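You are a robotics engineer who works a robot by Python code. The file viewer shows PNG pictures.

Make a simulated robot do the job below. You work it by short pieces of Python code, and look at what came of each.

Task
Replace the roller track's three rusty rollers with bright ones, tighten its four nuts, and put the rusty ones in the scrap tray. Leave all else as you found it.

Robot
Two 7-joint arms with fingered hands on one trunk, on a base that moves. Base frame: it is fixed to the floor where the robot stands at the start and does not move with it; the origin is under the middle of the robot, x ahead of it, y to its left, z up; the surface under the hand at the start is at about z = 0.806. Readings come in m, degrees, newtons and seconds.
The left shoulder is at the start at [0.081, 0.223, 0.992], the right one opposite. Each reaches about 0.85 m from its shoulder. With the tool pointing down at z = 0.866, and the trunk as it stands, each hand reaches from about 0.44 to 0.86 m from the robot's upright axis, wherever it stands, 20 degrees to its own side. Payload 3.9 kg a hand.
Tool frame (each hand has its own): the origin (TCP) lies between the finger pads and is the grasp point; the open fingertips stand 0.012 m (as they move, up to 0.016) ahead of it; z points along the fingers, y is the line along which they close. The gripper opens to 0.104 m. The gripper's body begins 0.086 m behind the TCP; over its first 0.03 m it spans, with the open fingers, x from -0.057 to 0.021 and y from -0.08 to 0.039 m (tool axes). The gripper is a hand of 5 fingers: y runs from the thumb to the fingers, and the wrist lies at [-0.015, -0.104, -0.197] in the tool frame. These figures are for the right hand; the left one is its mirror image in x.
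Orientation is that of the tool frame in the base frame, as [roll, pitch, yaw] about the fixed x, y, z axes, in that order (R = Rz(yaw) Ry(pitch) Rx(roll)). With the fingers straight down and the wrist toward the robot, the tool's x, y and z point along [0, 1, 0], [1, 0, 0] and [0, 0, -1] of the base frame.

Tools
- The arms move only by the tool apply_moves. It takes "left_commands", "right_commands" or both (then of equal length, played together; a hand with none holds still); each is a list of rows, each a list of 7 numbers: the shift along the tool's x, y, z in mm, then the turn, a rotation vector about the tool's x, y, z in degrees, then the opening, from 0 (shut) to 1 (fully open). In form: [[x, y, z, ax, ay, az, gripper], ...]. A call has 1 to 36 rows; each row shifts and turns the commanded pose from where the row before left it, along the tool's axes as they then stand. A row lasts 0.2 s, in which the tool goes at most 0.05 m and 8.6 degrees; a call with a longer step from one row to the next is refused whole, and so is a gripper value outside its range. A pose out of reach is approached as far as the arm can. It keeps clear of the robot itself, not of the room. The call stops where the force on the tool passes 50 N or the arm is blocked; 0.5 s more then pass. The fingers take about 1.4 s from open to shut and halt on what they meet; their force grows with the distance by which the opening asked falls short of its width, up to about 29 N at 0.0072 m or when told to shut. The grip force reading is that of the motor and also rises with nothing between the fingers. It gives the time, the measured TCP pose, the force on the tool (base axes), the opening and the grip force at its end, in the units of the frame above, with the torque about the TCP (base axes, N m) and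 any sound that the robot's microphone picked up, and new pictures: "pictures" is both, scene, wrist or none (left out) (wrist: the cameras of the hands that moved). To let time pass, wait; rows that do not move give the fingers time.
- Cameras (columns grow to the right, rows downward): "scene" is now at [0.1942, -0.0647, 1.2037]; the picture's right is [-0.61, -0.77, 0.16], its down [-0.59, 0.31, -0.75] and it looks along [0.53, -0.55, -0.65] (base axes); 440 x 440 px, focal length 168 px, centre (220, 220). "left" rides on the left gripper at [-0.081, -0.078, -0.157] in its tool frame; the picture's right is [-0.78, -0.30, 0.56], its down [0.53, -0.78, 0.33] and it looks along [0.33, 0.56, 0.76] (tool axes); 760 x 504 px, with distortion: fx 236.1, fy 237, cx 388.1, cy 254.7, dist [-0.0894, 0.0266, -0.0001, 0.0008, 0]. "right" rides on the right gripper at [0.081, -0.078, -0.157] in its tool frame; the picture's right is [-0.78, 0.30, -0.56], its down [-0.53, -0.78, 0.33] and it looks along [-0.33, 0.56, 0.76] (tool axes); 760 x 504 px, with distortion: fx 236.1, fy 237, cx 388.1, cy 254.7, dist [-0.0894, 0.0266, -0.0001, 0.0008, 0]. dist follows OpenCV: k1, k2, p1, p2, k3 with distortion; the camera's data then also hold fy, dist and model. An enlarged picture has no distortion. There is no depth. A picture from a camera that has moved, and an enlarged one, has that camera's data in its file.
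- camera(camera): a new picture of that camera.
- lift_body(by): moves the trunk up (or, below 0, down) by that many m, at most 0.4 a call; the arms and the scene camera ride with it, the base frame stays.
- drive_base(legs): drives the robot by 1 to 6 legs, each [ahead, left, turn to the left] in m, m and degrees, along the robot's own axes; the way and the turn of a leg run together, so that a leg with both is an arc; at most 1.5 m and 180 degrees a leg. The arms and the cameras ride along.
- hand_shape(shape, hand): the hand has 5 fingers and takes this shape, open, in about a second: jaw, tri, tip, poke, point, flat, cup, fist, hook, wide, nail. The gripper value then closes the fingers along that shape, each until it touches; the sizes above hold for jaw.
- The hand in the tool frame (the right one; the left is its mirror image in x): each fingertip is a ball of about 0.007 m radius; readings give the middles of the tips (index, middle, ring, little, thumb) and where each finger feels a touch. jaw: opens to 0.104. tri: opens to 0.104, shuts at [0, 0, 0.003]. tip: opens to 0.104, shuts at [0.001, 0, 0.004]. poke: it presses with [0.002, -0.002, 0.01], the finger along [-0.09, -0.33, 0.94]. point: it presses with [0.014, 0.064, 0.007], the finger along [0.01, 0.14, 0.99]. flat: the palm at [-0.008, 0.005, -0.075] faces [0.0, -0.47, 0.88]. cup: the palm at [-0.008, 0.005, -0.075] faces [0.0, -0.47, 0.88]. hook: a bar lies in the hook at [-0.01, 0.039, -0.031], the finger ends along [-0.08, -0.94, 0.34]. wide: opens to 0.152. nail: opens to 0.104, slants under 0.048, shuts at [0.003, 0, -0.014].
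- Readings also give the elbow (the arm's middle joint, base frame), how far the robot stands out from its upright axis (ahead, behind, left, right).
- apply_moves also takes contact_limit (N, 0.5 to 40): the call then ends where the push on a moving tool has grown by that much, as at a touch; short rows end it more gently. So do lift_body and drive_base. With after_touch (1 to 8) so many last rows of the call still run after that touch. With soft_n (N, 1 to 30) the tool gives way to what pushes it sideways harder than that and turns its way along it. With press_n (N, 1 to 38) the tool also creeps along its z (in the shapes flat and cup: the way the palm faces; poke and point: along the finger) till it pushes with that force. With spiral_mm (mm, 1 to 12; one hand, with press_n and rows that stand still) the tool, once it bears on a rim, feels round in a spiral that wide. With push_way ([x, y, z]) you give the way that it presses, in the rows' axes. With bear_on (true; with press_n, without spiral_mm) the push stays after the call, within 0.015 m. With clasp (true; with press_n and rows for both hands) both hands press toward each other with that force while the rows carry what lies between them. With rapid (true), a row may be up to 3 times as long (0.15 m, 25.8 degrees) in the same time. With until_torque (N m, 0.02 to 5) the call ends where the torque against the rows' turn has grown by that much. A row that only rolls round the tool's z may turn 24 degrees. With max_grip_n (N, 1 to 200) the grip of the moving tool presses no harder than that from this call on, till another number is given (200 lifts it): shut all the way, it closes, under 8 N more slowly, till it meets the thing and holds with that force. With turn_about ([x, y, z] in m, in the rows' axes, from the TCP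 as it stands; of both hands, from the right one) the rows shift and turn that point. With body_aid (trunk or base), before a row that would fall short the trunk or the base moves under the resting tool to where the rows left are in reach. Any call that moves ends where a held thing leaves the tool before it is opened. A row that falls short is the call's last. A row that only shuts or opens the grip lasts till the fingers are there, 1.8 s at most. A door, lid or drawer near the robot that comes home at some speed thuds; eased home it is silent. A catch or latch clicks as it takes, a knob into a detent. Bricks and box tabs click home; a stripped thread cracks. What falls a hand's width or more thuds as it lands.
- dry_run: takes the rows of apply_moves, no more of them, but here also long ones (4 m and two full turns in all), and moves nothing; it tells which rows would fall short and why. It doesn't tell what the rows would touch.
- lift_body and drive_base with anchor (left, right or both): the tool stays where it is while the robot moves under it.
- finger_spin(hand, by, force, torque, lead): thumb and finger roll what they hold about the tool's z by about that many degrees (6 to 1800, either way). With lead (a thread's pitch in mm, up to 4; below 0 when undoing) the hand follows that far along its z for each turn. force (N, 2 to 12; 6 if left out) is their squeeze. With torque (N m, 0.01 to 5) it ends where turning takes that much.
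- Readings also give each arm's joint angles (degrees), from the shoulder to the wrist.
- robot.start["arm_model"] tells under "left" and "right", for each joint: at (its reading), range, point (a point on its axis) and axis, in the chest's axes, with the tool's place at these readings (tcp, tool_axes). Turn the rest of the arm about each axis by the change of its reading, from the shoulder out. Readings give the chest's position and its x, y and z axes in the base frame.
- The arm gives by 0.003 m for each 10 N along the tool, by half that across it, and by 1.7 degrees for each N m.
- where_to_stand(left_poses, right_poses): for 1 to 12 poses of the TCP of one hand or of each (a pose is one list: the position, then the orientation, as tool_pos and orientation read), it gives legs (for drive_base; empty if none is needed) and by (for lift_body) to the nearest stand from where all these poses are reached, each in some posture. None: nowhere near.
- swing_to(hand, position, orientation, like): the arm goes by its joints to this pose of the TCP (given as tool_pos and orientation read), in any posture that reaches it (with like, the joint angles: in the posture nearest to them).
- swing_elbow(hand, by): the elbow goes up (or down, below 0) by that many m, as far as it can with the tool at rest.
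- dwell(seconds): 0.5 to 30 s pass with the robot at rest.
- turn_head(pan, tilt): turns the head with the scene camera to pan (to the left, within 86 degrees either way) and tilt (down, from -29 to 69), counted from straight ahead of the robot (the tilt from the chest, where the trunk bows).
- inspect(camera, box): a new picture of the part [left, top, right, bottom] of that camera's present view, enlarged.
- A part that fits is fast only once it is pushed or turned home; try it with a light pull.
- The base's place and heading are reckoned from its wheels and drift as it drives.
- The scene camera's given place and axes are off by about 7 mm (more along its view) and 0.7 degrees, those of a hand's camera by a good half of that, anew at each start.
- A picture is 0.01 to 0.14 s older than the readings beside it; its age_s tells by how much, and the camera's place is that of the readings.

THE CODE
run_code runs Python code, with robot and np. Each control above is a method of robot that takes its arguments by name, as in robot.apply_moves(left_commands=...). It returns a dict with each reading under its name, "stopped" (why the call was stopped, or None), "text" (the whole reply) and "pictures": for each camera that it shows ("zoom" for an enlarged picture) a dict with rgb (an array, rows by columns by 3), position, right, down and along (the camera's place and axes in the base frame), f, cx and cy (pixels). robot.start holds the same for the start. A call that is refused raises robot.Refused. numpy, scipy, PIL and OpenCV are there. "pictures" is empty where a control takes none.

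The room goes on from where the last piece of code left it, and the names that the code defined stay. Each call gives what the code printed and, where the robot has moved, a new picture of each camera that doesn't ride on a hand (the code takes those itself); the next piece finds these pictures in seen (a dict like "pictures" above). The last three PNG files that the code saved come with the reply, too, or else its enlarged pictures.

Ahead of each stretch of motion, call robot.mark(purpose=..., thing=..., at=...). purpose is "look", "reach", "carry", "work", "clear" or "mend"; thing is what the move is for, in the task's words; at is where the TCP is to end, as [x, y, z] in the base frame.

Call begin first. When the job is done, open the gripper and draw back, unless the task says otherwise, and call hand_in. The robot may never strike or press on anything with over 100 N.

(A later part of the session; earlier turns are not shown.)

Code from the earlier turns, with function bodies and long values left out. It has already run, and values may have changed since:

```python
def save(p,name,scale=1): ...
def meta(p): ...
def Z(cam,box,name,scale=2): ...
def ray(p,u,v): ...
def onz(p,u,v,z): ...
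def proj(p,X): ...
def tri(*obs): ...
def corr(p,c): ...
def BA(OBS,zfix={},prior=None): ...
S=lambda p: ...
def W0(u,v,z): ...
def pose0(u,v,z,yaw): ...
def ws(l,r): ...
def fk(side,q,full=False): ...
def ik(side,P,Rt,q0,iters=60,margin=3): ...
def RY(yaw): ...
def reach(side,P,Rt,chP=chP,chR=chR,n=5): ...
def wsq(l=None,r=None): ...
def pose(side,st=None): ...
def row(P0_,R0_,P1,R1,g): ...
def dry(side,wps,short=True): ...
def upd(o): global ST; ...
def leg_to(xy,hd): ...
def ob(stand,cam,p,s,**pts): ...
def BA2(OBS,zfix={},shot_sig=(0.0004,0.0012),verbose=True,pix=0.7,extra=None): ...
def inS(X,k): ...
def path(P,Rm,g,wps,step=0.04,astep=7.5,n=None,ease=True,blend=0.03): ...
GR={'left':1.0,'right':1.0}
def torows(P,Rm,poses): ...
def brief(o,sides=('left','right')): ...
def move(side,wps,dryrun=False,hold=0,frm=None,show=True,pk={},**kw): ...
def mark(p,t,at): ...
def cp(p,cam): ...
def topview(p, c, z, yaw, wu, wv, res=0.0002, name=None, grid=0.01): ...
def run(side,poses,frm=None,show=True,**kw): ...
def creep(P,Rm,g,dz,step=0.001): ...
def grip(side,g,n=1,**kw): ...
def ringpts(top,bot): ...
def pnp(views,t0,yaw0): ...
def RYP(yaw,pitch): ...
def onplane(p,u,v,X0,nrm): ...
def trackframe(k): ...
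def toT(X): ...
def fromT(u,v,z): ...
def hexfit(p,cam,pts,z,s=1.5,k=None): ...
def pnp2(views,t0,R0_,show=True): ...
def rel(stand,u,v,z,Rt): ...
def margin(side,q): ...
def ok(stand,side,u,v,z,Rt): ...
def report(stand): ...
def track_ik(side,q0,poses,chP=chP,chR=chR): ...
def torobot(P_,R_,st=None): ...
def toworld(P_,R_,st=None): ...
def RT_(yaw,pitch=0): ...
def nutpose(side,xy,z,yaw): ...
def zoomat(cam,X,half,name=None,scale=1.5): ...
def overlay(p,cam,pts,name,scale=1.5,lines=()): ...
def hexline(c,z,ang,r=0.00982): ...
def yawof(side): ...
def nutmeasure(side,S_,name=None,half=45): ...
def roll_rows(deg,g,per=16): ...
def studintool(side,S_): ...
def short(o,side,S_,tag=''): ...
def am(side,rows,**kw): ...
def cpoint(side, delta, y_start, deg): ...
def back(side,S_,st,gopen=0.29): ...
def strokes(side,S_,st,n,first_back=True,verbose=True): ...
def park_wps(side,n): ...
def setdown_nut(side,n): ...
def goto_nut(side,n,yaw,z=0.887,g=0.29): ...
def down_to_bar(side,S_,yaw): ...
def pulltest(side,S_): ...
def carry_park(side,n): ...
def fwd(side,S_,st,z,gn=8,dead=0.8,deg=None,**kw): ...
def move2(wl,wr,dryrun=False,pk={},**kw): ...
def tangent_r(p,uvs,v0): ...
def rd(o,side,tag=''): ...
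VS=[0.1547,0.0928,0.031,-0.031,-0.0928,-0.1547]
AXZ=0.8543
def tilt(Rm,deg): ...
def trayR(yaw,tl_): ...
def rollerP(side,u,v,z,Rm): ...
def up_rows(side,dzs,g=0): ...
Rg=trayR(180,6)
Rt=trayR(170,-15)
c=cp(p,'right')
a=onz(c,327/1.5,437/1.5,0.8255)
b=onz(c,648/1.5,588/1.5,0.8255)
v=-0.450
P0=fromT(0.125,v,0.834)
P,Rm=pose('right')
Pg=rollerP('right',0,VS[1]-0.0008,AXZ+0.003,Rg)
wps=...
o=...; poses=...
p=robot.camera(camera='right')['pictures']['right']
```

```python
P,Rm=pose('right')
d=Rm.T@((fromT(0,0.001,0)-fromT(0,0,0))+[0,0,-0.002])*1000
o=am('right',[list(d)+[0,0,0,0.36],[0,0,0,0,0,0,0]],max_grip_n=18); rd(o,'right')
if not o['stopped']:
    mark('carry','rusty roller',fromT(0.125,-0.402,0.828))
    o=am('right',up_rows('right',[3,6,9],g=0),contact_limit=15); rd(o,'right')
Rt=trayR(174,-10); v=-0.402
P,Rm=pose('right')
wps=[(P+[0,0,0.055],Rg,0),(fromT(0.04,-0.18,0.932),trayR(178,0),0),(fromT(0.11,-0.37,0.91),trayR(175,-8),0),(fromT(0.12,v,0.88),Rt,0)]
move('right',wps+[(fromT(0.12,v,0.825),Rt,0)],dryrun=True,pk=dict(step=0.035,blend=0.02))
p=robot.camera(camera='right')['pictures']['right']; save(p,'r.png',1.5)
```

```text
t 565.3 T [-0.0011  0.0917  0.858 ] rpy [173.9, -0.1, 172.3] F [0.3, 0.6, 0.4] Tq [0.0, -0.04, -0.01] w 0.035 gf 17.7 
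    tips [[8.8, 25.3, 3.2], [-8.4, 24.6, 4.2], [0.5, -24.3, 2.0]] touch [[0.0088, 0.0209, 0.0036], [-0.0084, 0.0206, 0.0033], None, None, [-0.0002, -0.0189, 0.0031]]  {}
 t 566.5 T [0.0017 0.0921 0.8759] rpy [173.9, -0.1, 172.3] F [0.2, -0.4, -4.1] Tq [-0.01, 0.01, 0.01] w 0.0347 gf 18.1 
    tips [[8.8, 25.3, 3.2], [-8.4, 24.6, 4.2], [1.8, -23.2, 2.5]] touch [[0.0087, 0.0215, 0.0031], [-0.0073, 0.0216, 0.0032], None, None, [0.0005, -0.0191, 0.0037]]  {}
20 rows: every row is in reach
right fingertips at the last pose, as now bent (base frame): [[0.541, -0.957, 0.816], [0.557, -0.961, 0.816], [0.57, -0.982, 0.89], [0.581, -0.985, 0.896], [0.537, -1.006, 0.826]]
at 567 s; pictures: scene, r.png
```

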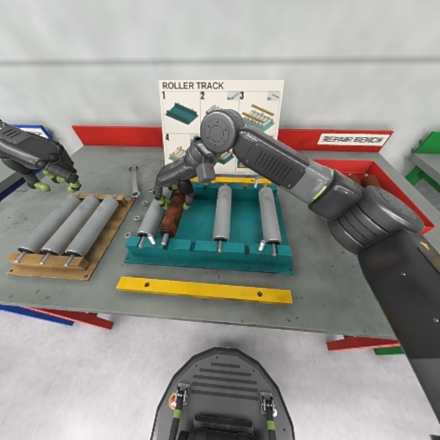

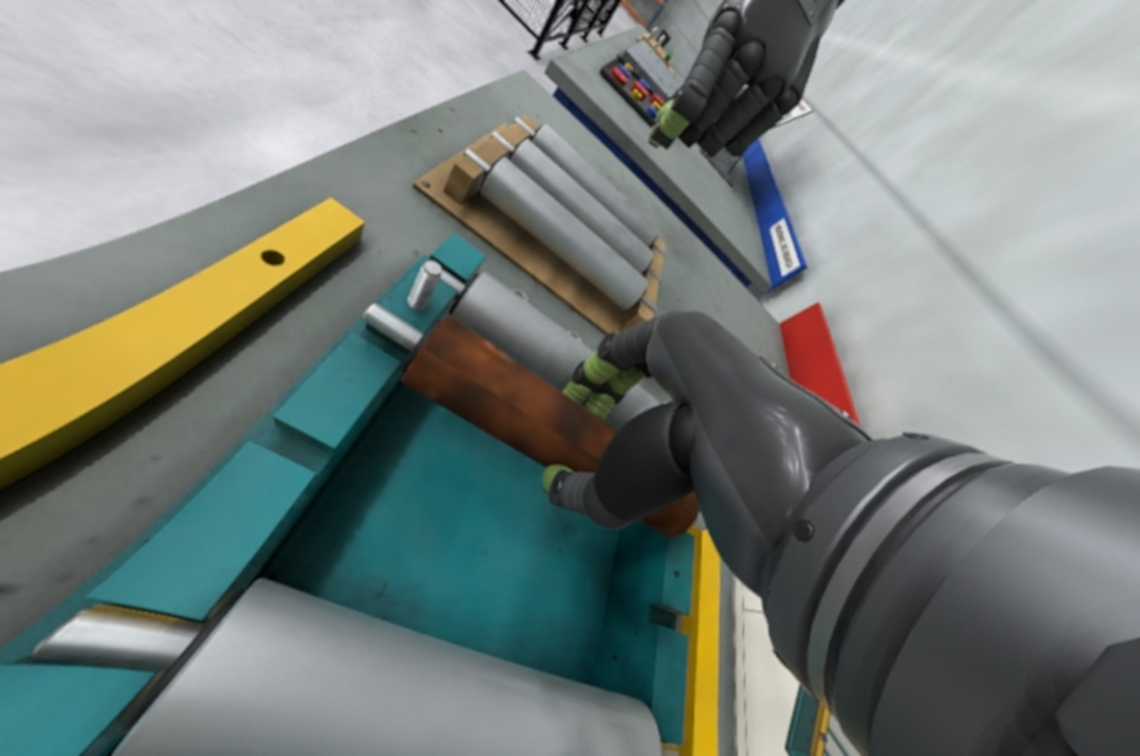

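```python
Rt=trayR(171,-6); v=-0.403
wps=[(P+[0,0,0.055],Rg,0),(fromT(0.04,-0.18,0.932),trayR(178,0),0),(fromT(0.11,-0.37,0.91),trayR(173,-5),0),(fromT(0.122,v,0.88),Rt,0)]
t_=robot.dry_run(right_commands=torows(*pose('right'),path(*pose('right'),0,wps+[(fromT(0.122,v,0.825),Rt,0)],step=0.035,blend=0.02)))['text']; print(t_[:200])
if t_.startswith('every'):
    o=move('right',wps,pk=dict(step=0.035,blend=0.02),hold=1); rd(o,'right')
    p=robot.camera(camera='right')['pictures']['right']; save(p,'r.png',1.5)
```

```text
every row is in reach
right fingertips at the last pose, as now bent (base frame): [[0.544, -0.958, 0.818], [0.561, -0.963, 0.818], [0.57, -0.989, 0.89], [0.582, -0.993, 0.896], [0.538, -1.007, 0.824]
t 571.9 stopped None {}
  right [0.5475, -0.9834, 0.8797] [-174.1, -0.1, 163.2] F [-0.9, -0.5, -3.8] T [-0.03, 0.03, 0.0] w 0.0345 gf 17.8 {'right_touch': [[0.0088, 0.0211, 0.004], [-0.0086, 0.0216, 0.003], None, None, [0.0004, -0.0189, 0.0031]]}
    q [104.4, 38.6, -60.9, 43.9, 99.3, -100.9, -71.1]
    err mm [-0.339   1.2238 -0.3   ] deg [ 0.1246  0.0669 -0.0632] new keys {'right_touch': [[0.0088, 0.0211, 0.004], [-0.0086, 0.0216, 0.003], None, None, [0.0004, -0.0189, 0.0031]], "right joints allow a turn about the tool's z of": [210.0, -20.0]}
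 t 571.9 T [ 0.1215 -0.4018  0.8797] rpy [-174.1, -0.1, 163.2] F [-0.9, -0.5, -3.8] Tq [-0.03, 0.03, 0.0] w 0.0345 gf 17.8 
    tips [[8.8, 25.3, 3.2], [-8.4, 24.6, 4.2], [1.8, -23.2, 2.5]] touch [[0.0088, 0.0211, 0.004], [-0.0086, 0.0216, 0.003], None, None, [0.0004, -0.0189, 0.0031]]  {}
at 572 s; pictures: scene, r.png
```

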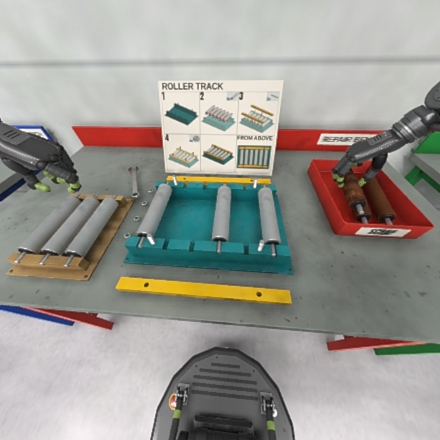

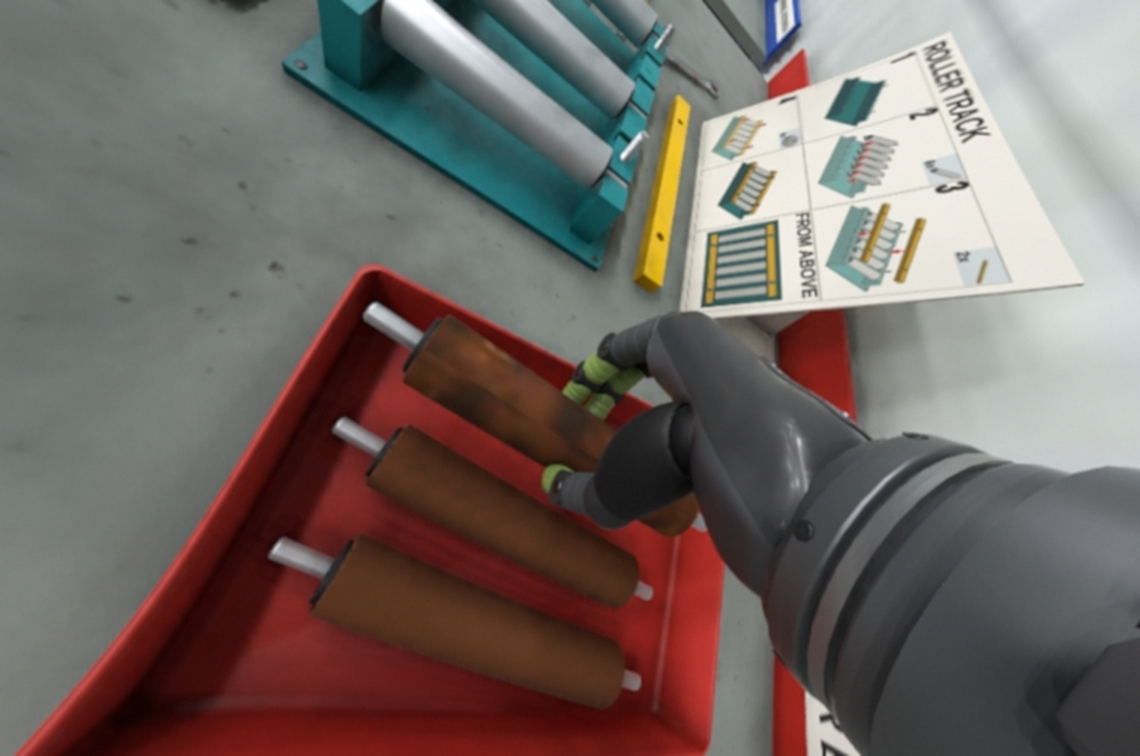

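```python
v=-0.400
P0=fromT(0.123,v,0.834)
poses=path(*pose('right'),0,[(P0,Rt,0)],step=0.012)+creep(P0,Rt,0,-0.013,step=0.0015)
o=run('right',poses,contact_limit=3.5); rd(o,'right')
p=robot.camera(camera='right')['pictures']['right']; save(p,'r.png',1.5)
```

```text
t 574.5 stopped stopped in row 7 (right hand): the force on the tool changed by as much as was asked; the commanded pose now lies on the row's line, as far along as the tool got {}
  right [0.5471, -0.9828, 0.8409] [-174.3, 0.1, 163.1] F [-0.5, -1.2, -2.9] T [0.03, -0.02, -0.03] w 0.0334 gf 18.3 {'right_touch': [[0.0082, 0.0212, 0.0037], [-0.0076, 0.0197, 0.0026], None, None, [0.0005, -0.0188, 0.0032]]}
    q [99.3, 39.8, -59.8, 46.6, 98.8, -97.4, -71.8]
    err mm [-2.1337 -1.0142 19.9   ] deg [ 0.2582 -0.1825 -0.1629] {'right_touch': [[0.0082, 0.0212, 0.0037], [-0.0076, 0.0197, 0.0026], None, None, [0.0005, -0.0188, 0.0032]], "right joints allow a turn about the tool's z of": [210.0, -20.0], 'stopped in row 7 (right hand)': "the force on the tool changed by as much as was asked; the commanded pose now lies on the row's line, as far along as the tool got"}
    tips [[0.0087, 0.0248, 0.0038], [-0.008, 0.025, 0.0039], [-0.0255, -0.0041, -0.0649], [-0.037, -0.0059, -0.071], [0.0018, -0.0232, 0.0025]]
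 t 574.5 T [ 0.121  -0.4013  0.8409] rpy [-174.3, 0.1, 163.1] F [-0.5, -1.2, -2.9] Tq [0.03, -0.02, -0.03] w 0.0334 gf 18.3 
    tips [[8.7, 24.8, 3.8], [-8.0, 25.0, 3.9], [1.8, -23.2, 2.5]] touch [[0.0082, 0.0212, 0.0037], [-0.0076, 0.0197, 0.0026], None, None, [0.0005, -0.0188, 0.0032]] stopped in row 7 (right hand): the force on the tool changed by as much as was asked; the  {}
at 574 s; pictures: scene, r.png
```

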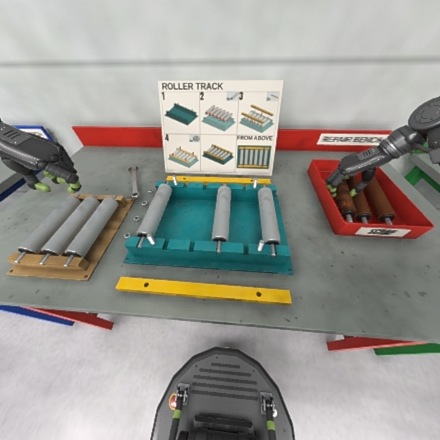

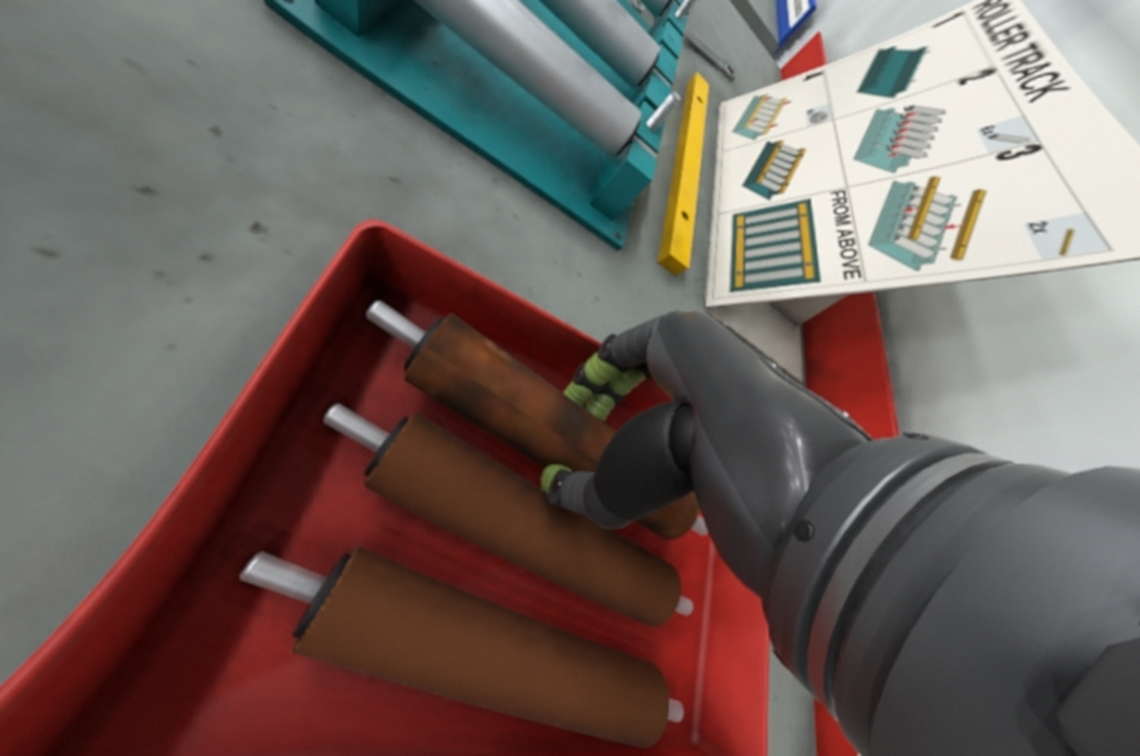

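```python
v=-0.407
P0=fromT(0.124,v,0.838)
poses=path(*pose('right'),0,[(P0,Rt,0)],n=3)+creep(P0,Rt,0,-0.016,step=0.002)
o=run('right',poses,contact_limit=4); rd(o,'right')
p=robot.camera(camera='right')['pictures']['right']; save(p,'r.png',1.5)
```

```text
t 576.6 stopped stopped in row 8 (right hand): the force on the tool changed by as much as was asked; the commanded pose now lies on the row's line, as far along as the tool got {}
  right [0.5517, -0.9879, 0.8303] [-173.9, 0.0, 163.4] F [1.2, -0.6, -3.5] T [0.07, 0.0, -0.07] w 0.033 gf 17.7 {'right_touch': [[0.008, 0.021, 0.0037], [-0.0093, 0.0204, 0.004], None, None, [-0.0002, -0.0192, 0.0028]]}
    q [99.0, 38.9, -59.9, 44.0, 97.9, -97.3, -74.1]
    err mm [2.4177 0.9567 8.3   ] deg [-0.0958  0.0287  0.1369] {'right_touch': [[0.008, 0.021, 0.0037], [-0.0093, 0.0204, 0.004], None, None, [-0.0002, -0.0192, 0.0028]], "right joints allow a turn about the tool's z of": [210.0, -10.0], 'stopped in row 8 (right hand)': "the force on the tool changed by as much as was asked; the commanded pose now lies on the row's line, as far along as the tool got"}
    tips [[0.0087, 0.0248, 0.0038], [-0.008, 0.025, 0.0039], [-0.0255, -0.0041, -0.0649], [-0.037, -0.0059, -0.071], [-0.0002, -0.0238, 0.0036]]
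 t 576.6 T [ 0.1263 -0.4057  0.8303] rpy [-173.9, 0.0, 163.4] F [1.2, -0.6, -3.5] Tq [0.07, 0.0, -0.07] w 0.033 gf 17.7 
    tips [[8.7, 24.8, 3.8], [-8.0, 25.0, 3.9], [-0.2, -23.8, 3.6]] touch [[0.008, 0.021, 0.0037], [-0.0093, 0.0204, 0.004], None, None, [-0.0002, -0.0192, 0.0028]] stopped in row 8 (right hand): the force on the tool changed by as much as was asked; the  {}
at 577 s; pictures: scene, r.png
```

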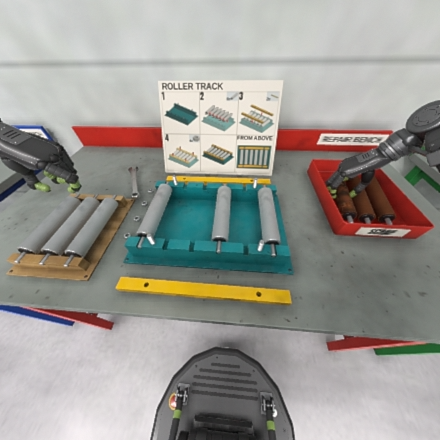

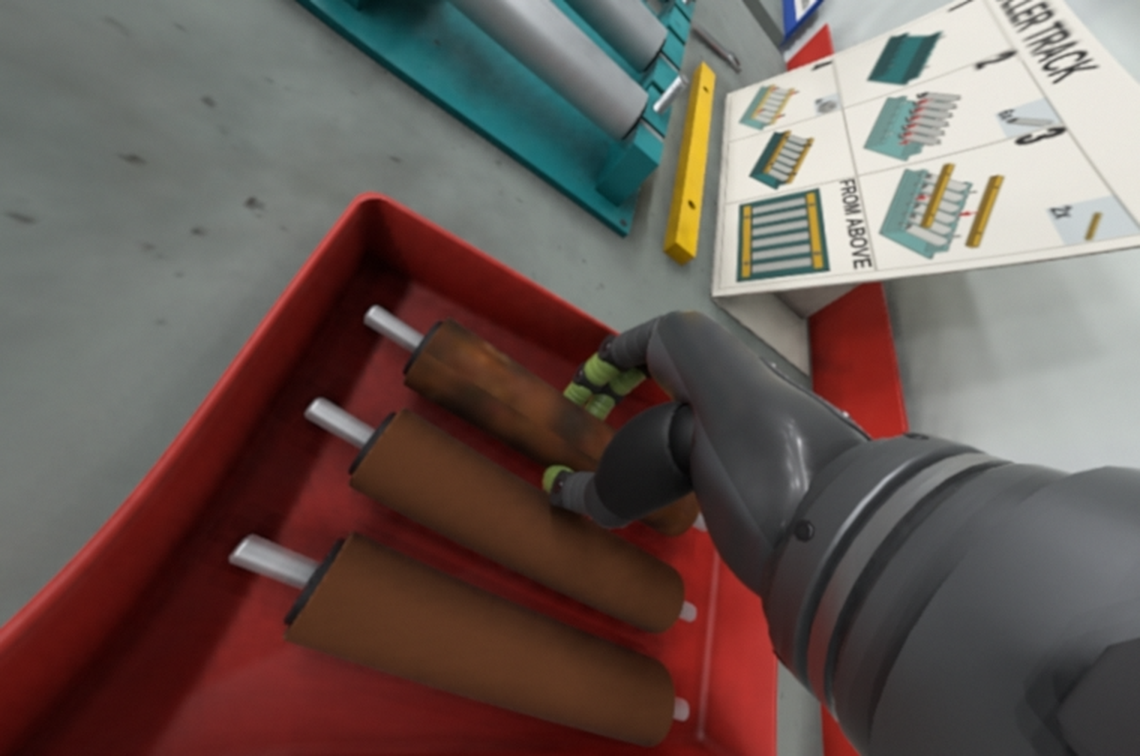

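```python
P,Rm=pose('right')
o=am('right',up_rows('right',[-2.2],g=0)+[[0,0,0,0,0,0,0.41]]); rd(o,'right')
P,Rm=pose('right')
Pw=fromT(-0.03,-0.40,0.96)
mark('clear','rusty roller',Pw)
wps=[(P-Rm[:,2]*0.045,Rt,0.41),(fromT(0.09,-0.40,0.92),trayR(160,-3),0.40),(Pw,RT_(105),0.38)]
t_=robot.dry_run(right_commands=torows(*pose('right'),path(*pose('right'),0.41,wps,blend=0.015)))['text']; print(t_[:200])
if t_.startswith('every'):
    o=move('right',wps,pk=dict(blend=0.015)); 
p=robot.camera(camera='right')['pictures']['right']; save(p,'r.png',1.5)
q=Z('scene',[290,130,440,260],'tr.png',2)
```

```text
t 578.2 T [ 0.1256 -0.4057  0.8318] rpy [-174.4, 0.3, 163.1] F [-1.6, -6.5, 4.9] Tq [0.35, -0.11, -0.13] w 0.0416 gf 0.1 
    tips [[7.4, 27.9, 3.7], [-9.6, 28.6, 3.9], [0.1, -27.7, 2.8]] touch [None, [-0.008, 0.0584, -0.0297], None, None, [0.0029, -0.0358, 0.0042]]  {}
every row is in reach
right fingertips at the last pose, as now bent (base frame): [[0.424, -0.95, 0.954], [0.427, -0.967, 0.954], [0.397, -0.986, 1.024], [0.396, -0.998, 1.03], [0.369, -0.965, 0.956]
t 581.8 stopped None {}
  right [0.3976, -0.9619, 0.9592] [-179.3, 0.6, 97.6] F [0.2, -0.1, 0.2] T [0.03, 0.01, 0.02] w 0.0407 gf 0.0 {}
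    q [100.8, 73.9, -51.6, 112.4, 87.5, -89.0, 22.2]
    err mm [-0.0265 -0.7116 -0.8   ] deg [-0.6855  0.6165  0.3332] new keys {"right joints allow a turn about the tool's z of": [160.0, -140.0]}
at 582 s; pictures: scene, r.png, tr.png
```

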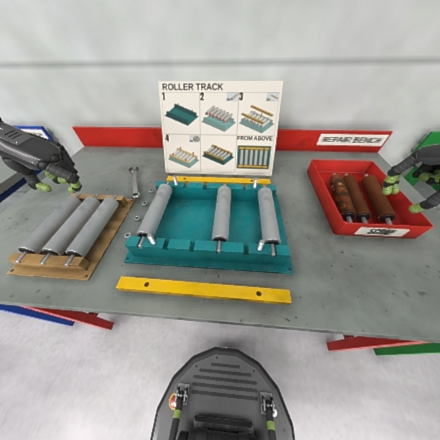

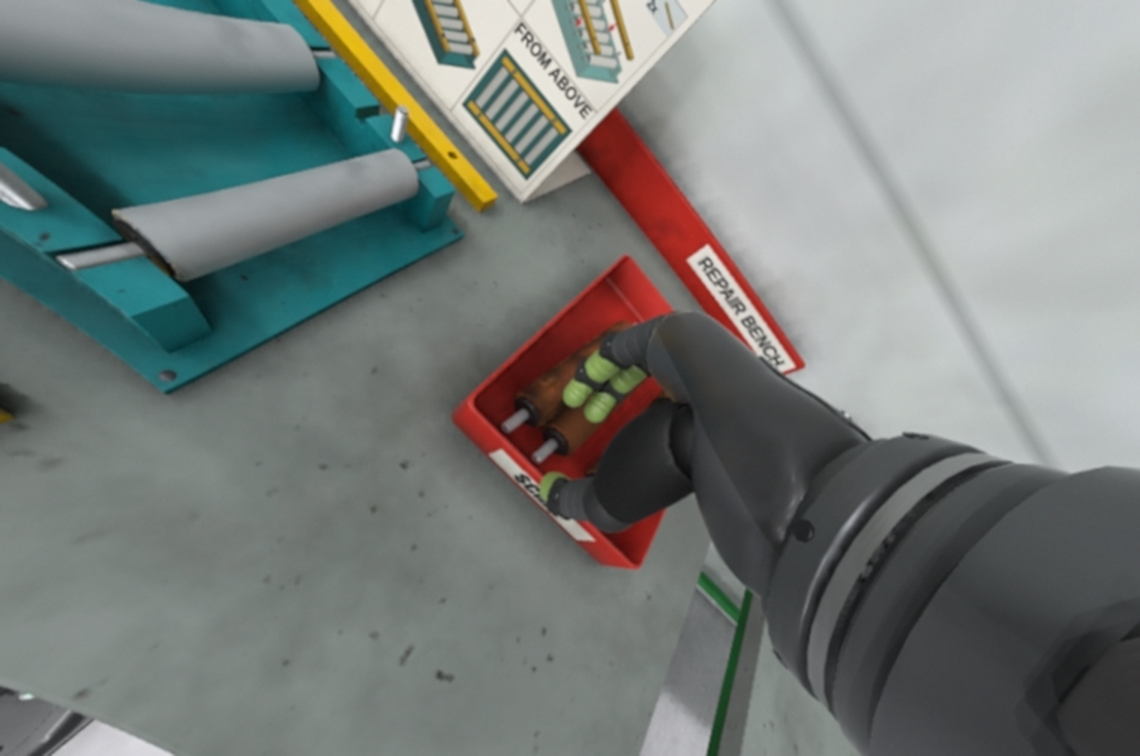

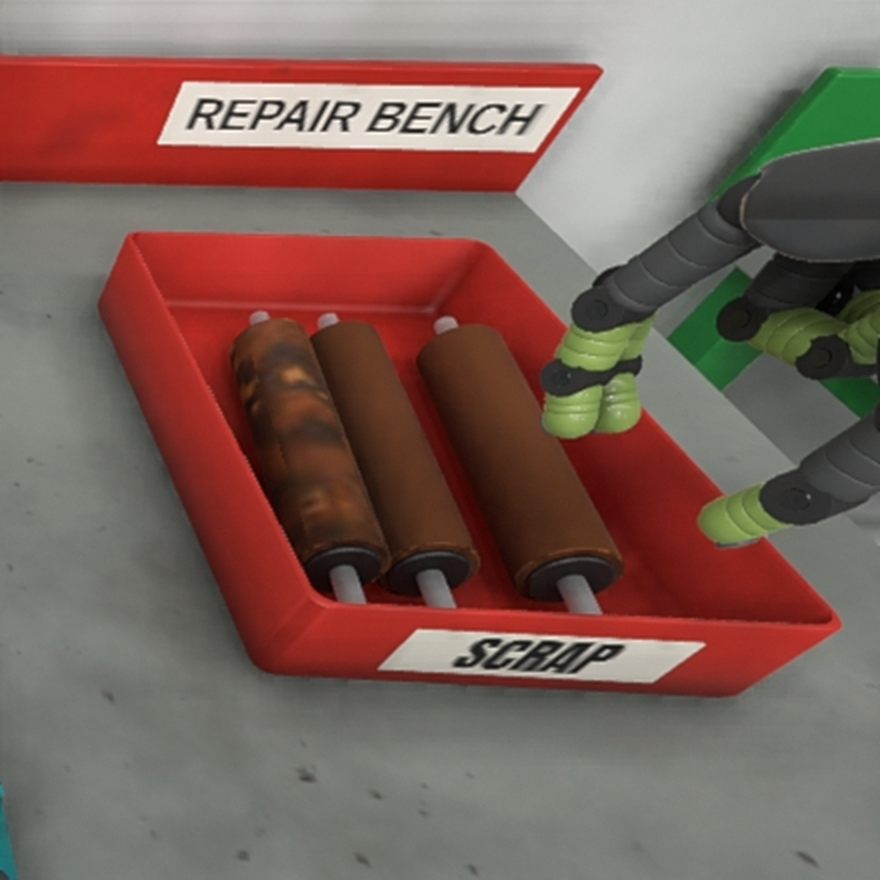

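```python
pl1=Z('left',[480,220,720,480],'a.png',1.5)
pl2=Z('left',[340,290,520,504],'b.png',1.5)
ps=Z('scene',[0,165,140,305],'c.png',2)
print(pl1['rgb'].shape,pl2['rgb'].shape,ps['rgb'].shape)
```

```text
(505, 760, 3) (505, 760, 3) (440, 440, 3)
at 582 s; pictures: a.png, b.png, c.png
```

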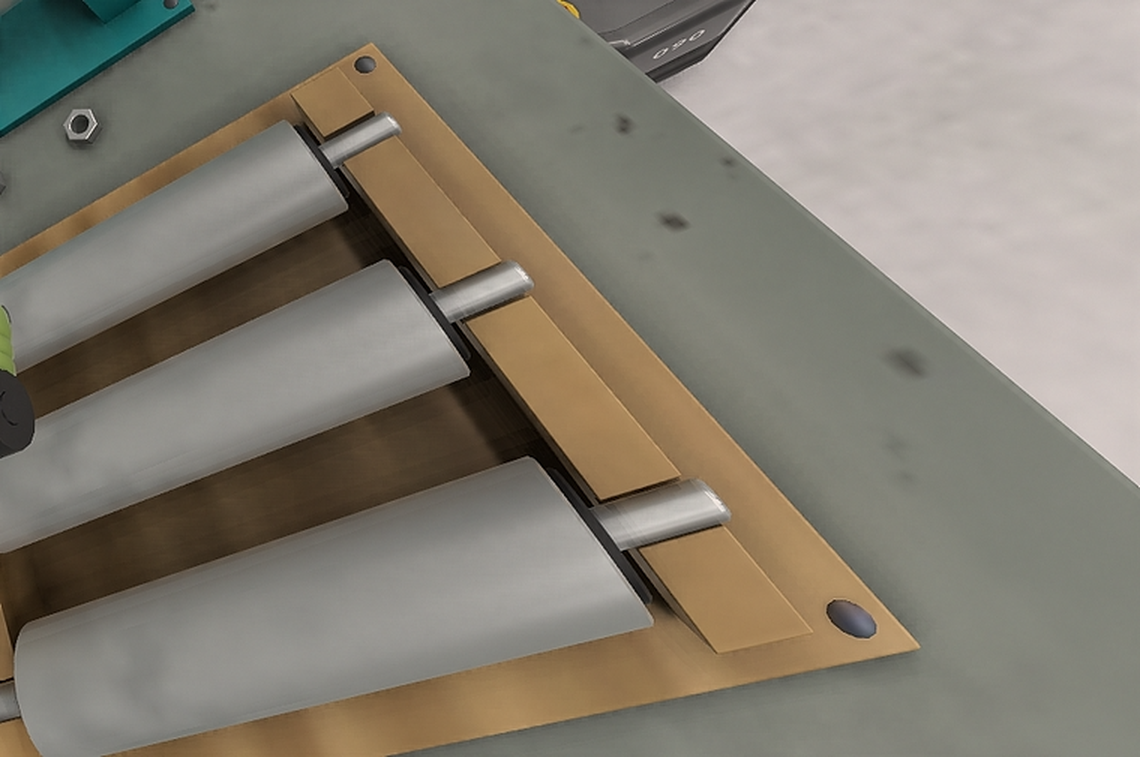

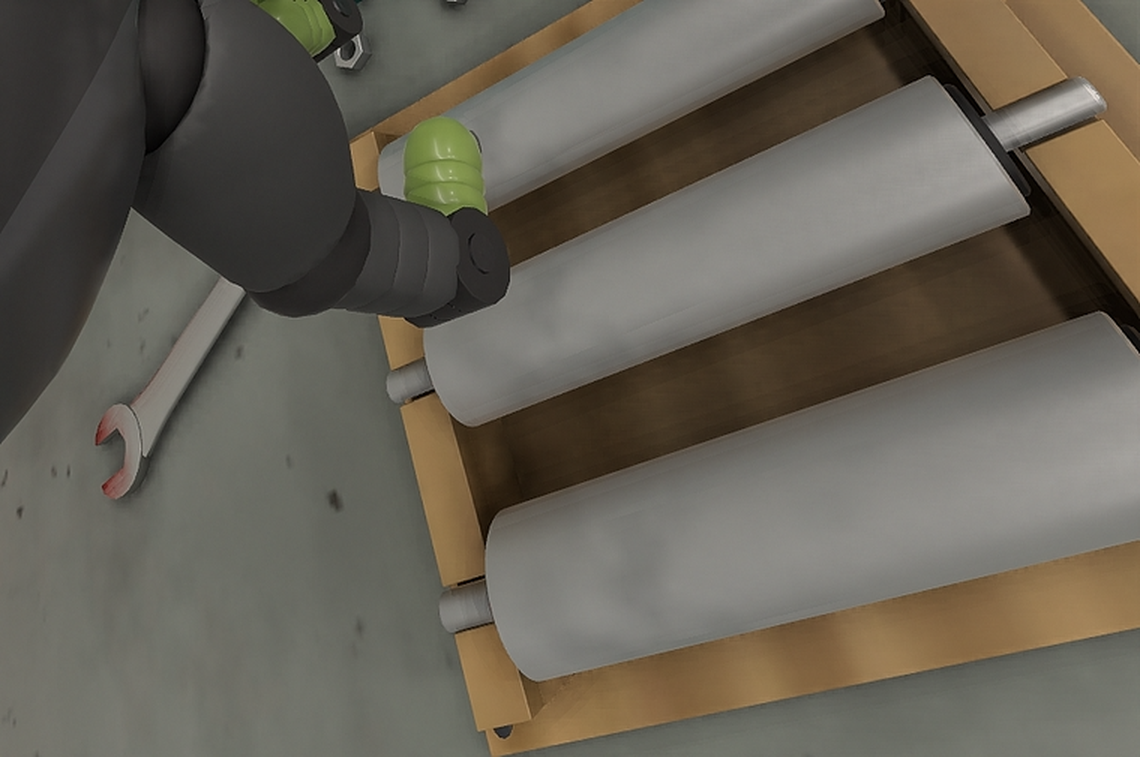

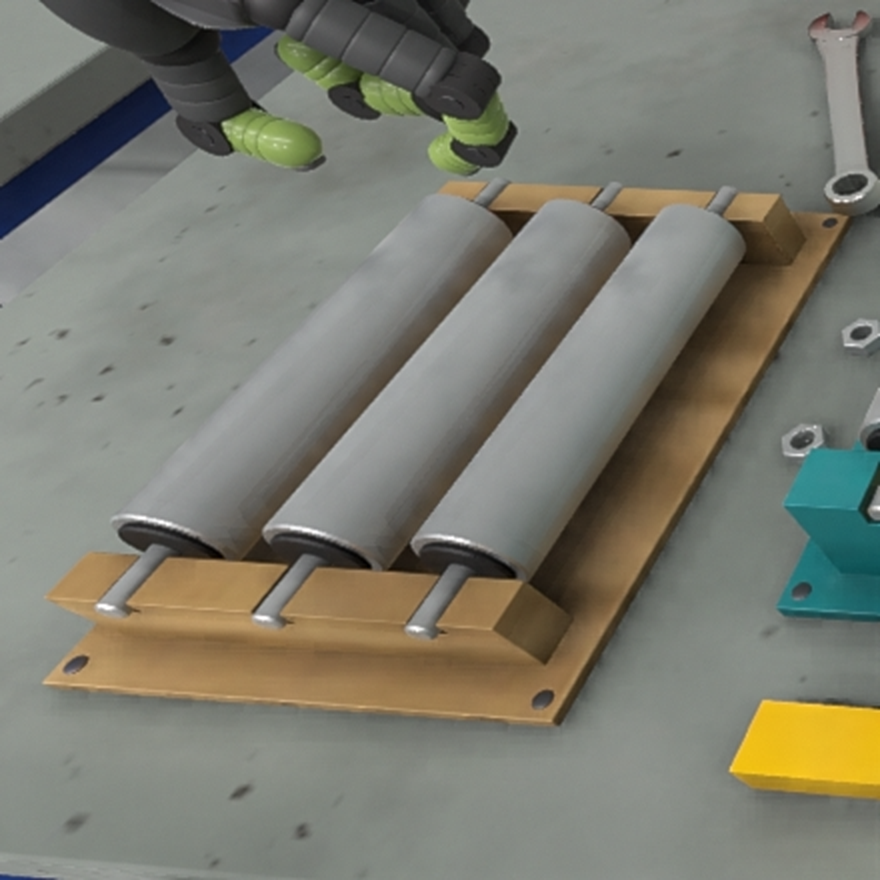

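```python
c1,c2,cs=cp(pl1,'left'),cp(pl2,'left'),cp(ps,'scene')
near=[((394,124),(421,632)),((522,278),(268,621)),((714,498),(111,611))]
far=[(None,(729,192)),((393,386),(614,188)),((447,612),(500,185))]
import inspect as _i
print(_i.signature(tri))
def ray(c,u,v):
    X=onz(c,u,v,0.0); d=X-np.array(c['position']); return np.array(c['position']),d/np.linalg.norm(d)
def tri2(rs):
    A=np.zeros((3,3)); b=np.zeros(3)
    for o_,d in rs:
        M=np.eye(3)-np.outer(d,d); A+=M; b+=M@o_
    X=np.linalg.solve(A,b); return X,[np.linalg.norm((np.eye(3)-np.outer(d,d))@(X-o_))*1000 for o_,d in rs]
for a,b in near:
    X,e=tri2([ray(c1,a[0]/1.5,a[1]/1.5),ray(cs,b[0]/2,b[1]/2)]); print('near',toT(X),np.round(e,2),toT(onz(c1,a[0]/1.5,a[1]/1.5,0.8355)))
for a,b in far:
    if a:
        X,e=tri2([ray(c2,a[0]/1.5,a[1]/1.5),ray(cs,b[0]/2,b[1]/2)]); print('far',toT(X),np.round(e,2),toT(onz(c2,a[0]/1.5,a[1]/1.5,0.8355)))
    else: print('far scene',toT(onz(cs,b[0]/2,b[1]/2,0.8355)))
for s_ in (6,-6):
    Rm=trayR(0,s_); print(s_,'z axis in T',toT(fromT(0,0,0)+Rm[:,2]),'y',toT(fromT(0,0,0)+Rm[:,1]))
Rm=trayR(180,6); print('right',toT(fromT(0,0,0)+Rm[:,2]),toT(fromT(0,0,0)+Rm[:,1]))
```

```text
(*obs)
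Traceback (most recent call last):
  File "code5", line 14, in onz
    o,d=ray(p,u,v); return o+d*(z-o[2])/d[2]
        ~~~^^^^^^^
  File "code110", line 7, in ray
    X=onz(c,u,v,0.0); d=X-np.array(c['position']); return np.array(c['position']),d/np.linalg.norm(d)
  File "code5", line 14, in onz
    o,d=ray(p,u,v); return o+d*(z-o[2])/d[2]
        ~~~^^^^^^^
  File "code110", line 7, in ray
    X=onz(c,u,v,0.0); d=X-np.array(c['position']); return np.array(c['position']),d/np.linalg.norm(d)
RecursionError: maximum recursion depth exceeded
at 582 s; pictures: none, as the robot has not moved
```

```python
import cv2
def ray(p,u,v):
    f=p['f']; fy=p.get('fy',f) or f
    x,y=(u-p['cx'])/f,(v-p['cy'])/fy
    if p.get('dist') is not None:
        K=np.array([[f,0,p['cx']],[0,fy,p['cy']],[0,0,1.]])
        x,y=cv2.undistortPointsIter(np.array([[[u,v]]],float),K,np.array(p['dist'],float),None,None,(cv2.TERM_CRITERIA_COUNT|cv2.TERM_CRITERIA_EPS,100,1e-10))[0,0]
    d=np.array(p['along'])+x*np.array(p['right'])+y*np.array(p['down'])
    return np.array(p['position'],float),d/np.linalg.norm(d)
pp=cp(robot.camera(camera='left')['pictures']['left'],'left')
for c_ in (pp,c1,cs):
    X=onz(c_,100,400,0.8); print(proj(c_,X))
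for a,b in near:
    X,e=tri2([ray(c1,a[0]/1.5,a[1]/1.5),ray(cs,b[0]/2,b[1]/2)]); print('near',toT(X),np.round(e,2),toT(onz(c1,a[0]/1.5,a[1]/1.5,0.8355)))
for a,b in far:
    if a:
        X,e=tri2([ray(c2,a[0]/1.5,a[1]/1.5),ray(cs,b[0]/2,b[1]/2)]); print('far',toT(X),np.round(e,2),toT(onz(c2,a[0]/1.5,a[1]/1.5,0.8355)))
    else: print('far scene',toT(onz(cs,b[0]/2,b[1]/2,0.8355)))
for s_ in (6,-6):
    Rm=trayR(0,s_); print(s_,'z axis in T',toT(fromT(0,0,0)+Rm[:,2]),'y',toT(fromT(0,0,0)+Rm[:,1]))
Rm=trayR(180,6); print('right',toT(fromT(0,0,0)+Rm[:,2]),toT(fromT(0,0,0)+Rm[:,1]))
```

```text
[[100. 400.]]
[[100. 400.]]
[[100. 400.]]
near [-0.1701  0.3193  0.8334] [0.66 0.66] [-0.1704  0.3202  0.8355]
near [-0.1697  0.3804  0.8334] [0.37 0.37] [-0.1697  0.3807  0.8355]
near [-0.1705  0.4425  0.8345] [0.37 0.37] [-0.1707  0.4425  0.8355]
far scene [0.0711 0.3179 0.8355]
far [0.0702 0.3793 0.8361] [0.13 0.13] [0.0708 0.3792 0.8355]
far [0.0707 0.443  0.8348] [0.41 0.41] [0.0707 0.4428 0.8355]
6 z axis in T [-0.     -0.1045 -0.9945] y [-0.     -0.9945  0.1045]
-6 z axis in T [-0.      0.1045 -0.9945] y [-0.     -0.9945 -0.1045]
right [ 0.      0.1045 -0.9945] [-0.      0.9945  0.1045]
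at 582 s; pictures: none, as the robot has not moved
```

```python
RK=[0.3190,0.3803,0.4425]; RKU=-0.0498; RKZ=0.8348
Rl=trayR(0,6)
print(dry('left',[(rollerP('left',RKU,v_,RKZ+0.004,Rl),Rl) for v_ in RK]+[(fromT(0,0.3,0.93),Rl)]+[(rollerP('left',0,VS[i],AXZ+0.004,Rl),Rl) for i in (1,2,4)]+[(fromT(0,-0.093,0.93),Rl)])[:300])
Pg=rollerP('left',RKU,RK[0],RKZ+0.003,Rl)
mark('reach','bright roller',Pg)
o=upd(robot.hand_shape(shape='tri',hand='left')); GR['left']=1.0; rd(o,'left')
o=move('left',[(Pg+[0,0,0.04],Rl,0.42)],pk=dict(n=6),hold=1); rd(o,'left'); print(toT(Pg))
p=robot.camera(camera='left')['pictures']['left']; save(p,'l.png',1.5)
```

```text
every row is in reach
left fingertips at the last pose, as now bent (base frame): [[0.464, -0.688, 0.948], [0.479, -0.653, 0.978], [0.495, -0.651, 0.986], [0.506, -0.651, 0.992], [0.472, -0.629, 0.943]]
 t 582.7 T [-0.0498  0.3234  0.9496] rpy [180.0, 0.3, -7.6] F [0.8, 0.7, -0.1] Tq [0.0, -0.01, -0.04] w 0.0967 gf 0.1 
    tips [[-7.7, 55.7, 4.4], [9.1, 54.7, 4.0], [-0.6, -57.8, 2.0]] touch None  {}
t 584.8 stopped None {}
  left [0.4746, -0.2462, 0.8796] [174.1, 0.0, -7.7] F [0.2, 0.7, -0.9] T [0.0, -0.03, -0.02] w 0.0449 gf 3.3 {}
    q [114.4, 74.3, -88.3, 83.5, 133.6, -92.0, -75.7]
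    err mm [-0.1596  0.1743 -0.0424] deg [ 0.0991 -0.0134  0.0369] new keys {"left joints allow a turn about the tool's z of": [100.0, -240.0]}
 t 584.8 T [-0.05    0.3188  0.8796] rpy [174.1, 0.0, -7.7] F [0.2, 0.7, -0.9] Tq [0.0, -0.03, -0.02] w 0.0449 gf 3.3 
    tips [[-7.9, 28.6, 3.7], [8.9, 29.2, 3.8], [0.3, -30.0, 3.0]] touch None  {}
[-0.0498  0.3187  0.8396]
at 585 s; pictures: scene, l.png
```

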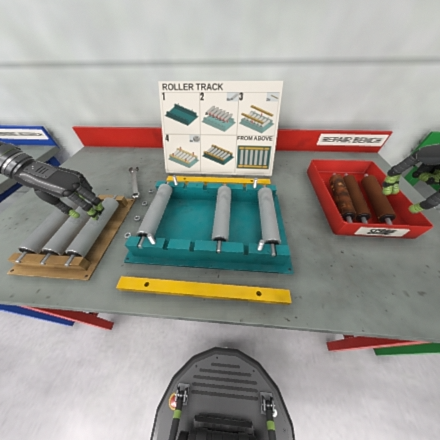

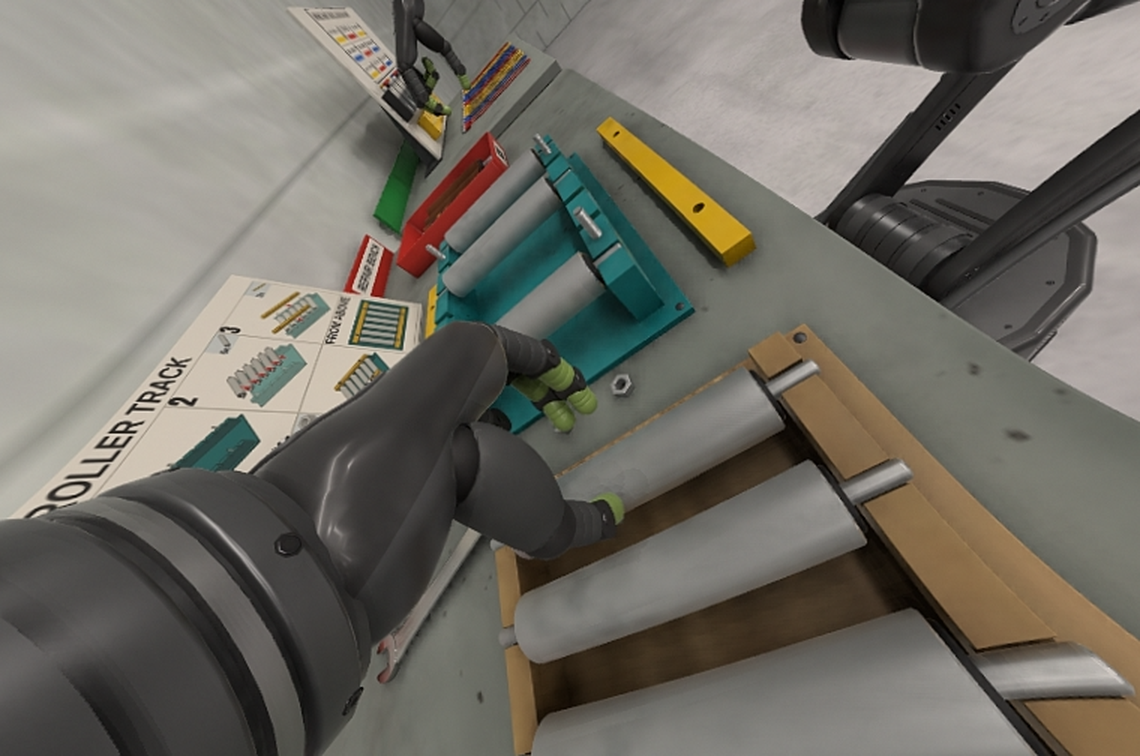

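```python
def take_bright(Pg,g=0.41,dest=None):
    poses=path(*pose('left'),GR['left'],[(Pg+[0,0,0.016],Rl,g),(Pg,Rl,g)],step=0.005,ease=False,blend=0.004)
    o=run('left',poses,contact_limit=5); rd(o,'left','down')
    P,Rm=pose('left')
    if abs(P[2]-Pg[2])>0.003: print('not down'); return False
    d=Rm.T@(Pg-P)*1000*0.7
    o=am('left',[list(d)+[0,0,0,0.36],[0,0,0,0,0,0,0]],max_grip_n=18); rd(o,'left','shut')
    if o['stopped']: return False
    global HELD; HELD=dict(P=pose('left')[0],R=pose('left')[1])
    mark('carry','bright roller',dest)
    o=am('left',up_rows('left',[3,6,9],g=0),contact_limit=15); rd(o,'left','up')
    return not o['stopped']
Pd=rollerP('left',0,VS[1],AXZ+0.003,Rl)
print(take_bright(Pg,dest=Pd))
p=robot.camera(camera='left')['pictures']['left']; save(p,'l.png',1.5)
```

```text
t 586.8 stopped None {}
  left [0.4751, -0.2492, 0.8405] [173.6, 0.1, -7.8] F [0.0, 0.0, 0.1] T [0.01, 0.01, -0.01] w 0.0432 gf 0.1 {'left_touch': [None, None, None, None, [-0.0006, -0.0441, -0.0122]]}
    q [109.2, 75.2, -89.0, 84.6, 133.3, -87.6, -79.6]
    err mm [ 0.3404 -2.8257  0.8576] deg [-0.3828  0.1531 -0.0628] {'left_touch': [None, None, None, None, [-0.0006, -0.0441, -0.0122]], "left joints allow a turn about the tool's z of": [100.0, -230.0]}
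    tips [[-0.0082, 0.0282, 0.0049], [0.0089, 0.0292, 0.0038], [0.0246, -0.0078, -0.0544], [0.0373, -0.0078, -0.0626], [0.0003, -0.03, 0.003]]
down t 586.8 T [-0.0491  0.3159  0.8405] rpy [173.6, 0.1, -7.8] F [0.0, 0.0, 0.1] Tq [0.01, 0.01, -0.01] w 0.0432 gf 0.1 
    tips [[-8.2, 28.2, 4.9], [8.9, 29.2, 3.8], [0.3, -30.0, 3.0]] touch [None, None, None, None, [-0.0006, -0.0441, -0.0122]]  {}
shut t 587.9 T [-0.0495  0.3187  0.8375] rpy [173.6, 0.1, -7.7] F [0.0, 0.0, -0.3] Tq [0.0, 0.05, 0.02] w 0.0346 gf 18.1 
    tips [[-8.8, 23.6, 3.5], [9.6, 24.1, 2.0], [0.6, -24.8, 2.8]] touch [[-0.0089, 0.0202, 0.0027], [0.0088, 0.0201, 0.0031], None, None, [0.0005, -0.0198, 0.0025]]  {}
up t 589.2 T [-0.048   0.3194  0.8574] rpy [173.6, 0.0, -7.7] F [-0.5, -0.5, -3.8] Tq [0.02, -0.01, -0.01] w 0.034 gf 18.0 
    tips [[-8.8, 23.6, 3.5], [9.6, 24.1, 2.0], [0.6, -24.8, 2.8]] touch [[-0.009, 0.0204, 0.0033], [0.0095, 0.0206, 0.003], None, None, [-0.0011, -0.0196, 0.0029]]  {}
True
at 589 s; pictures: scene, l.png
```

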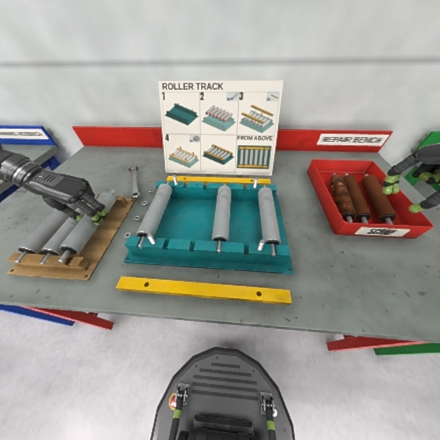

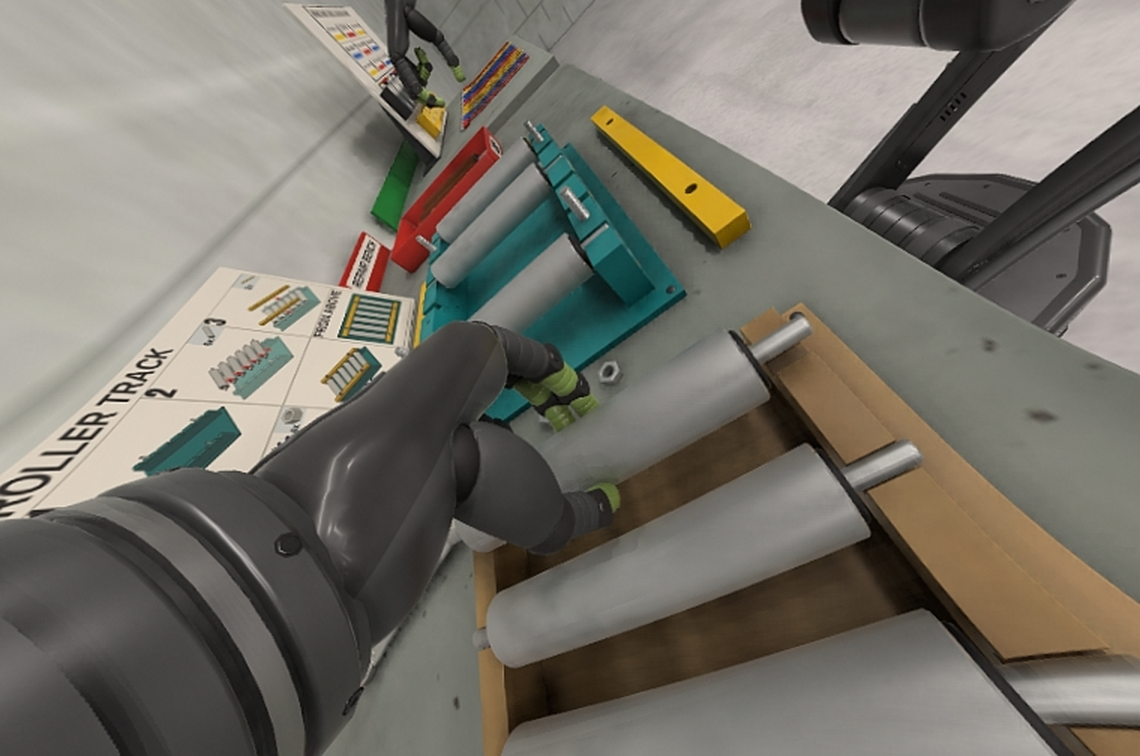

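```python
def to_slot(i,zh=0.888):
    P,Rm=pose('left')
    off=toT(HELD['P'])-np.array([RKU,HELD['v'],RKZ])
    Pd=fromT(off[0],VS[i]+off[1],AXZ+off[2]); Ph=Pd.copy(); Ph[2]=zh
    tp=toT(P)
    wps=[(fromT(tp[0]+0.005,tp[1]-0.01,0.925),Rl,0),(fromT(-0.01,0.17,0.937),Rl,0),(np.r_[Ph[:2],0.93],Rl,0),(Ph,Rl,0)]
    o=move('left',wps,pk=dict(step=0.035,blend=0.02),hold=1); rd(o,'left'); print('dest',toT(Pd))
    return Pd,o
HELD['v']=RK[0]
Pd,o=to_slot(1)
pl1=Z('left',[440,150,620,290],'a.png',1.5)
pl2=Z('left',[250,290,400,410],'b.png',1.5)
ps=Z('scene',[120,160,220,260],'c.png',2)
```

```text
t 592.2 stopped None {}
  left [0.49, -0.4748, 0.8855] [174.2, 0.0, -7.9] F [0.7, 0.7, -4.1] T [0.01, 0.0, -0.03] w 0.0338 gf 17.6 {'left_touch': [[-0.0078, 0.0203, 0.0036], [0.0083, 0.0195, 0.0026], None, None, [-0.0006, -0.0188, 0.0034]]}
    q [115.0, 51.7, -89.8, 93.9, 129.3, -69.2, -51.5]
    err mm [-3.9948  2.4451 -2.5   ] deg [ 0.1981 -0.0272 -0.1631] new keys {'left_touch': [[-0.0078, 0.0203, 0.0036], [0.0083, 0.0195, 0.0026], None, None, [-0.0006, -0.0188, 0.0034]], "left joints allow a turn about the tool's z of": [130.0, -230.0]}
 t 592.2 T [-0.0039  0.0944  0.8855] rpy [174.2, 0.0, -7.9] F [0.7, 0.7, -4.1] Tq [0.01, 0.0, -0.03] w 0.0338 gf 17.6 
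    tips [[-8.2, 25.0, 4.4], [9.6, 24.1, 2.0], [-1.1, -23.6, 2.8]] touch [[-0.0078, 0.0203, 0.0036], [0.0083, 0.0195, 0.0026], None, None, [-0.0006, -0.0188, 0.0034]]  {}
dest [0.0003 0.0925 0.857 ]
at 592 s; pictures: scene, a.png, b.png, c.png
```

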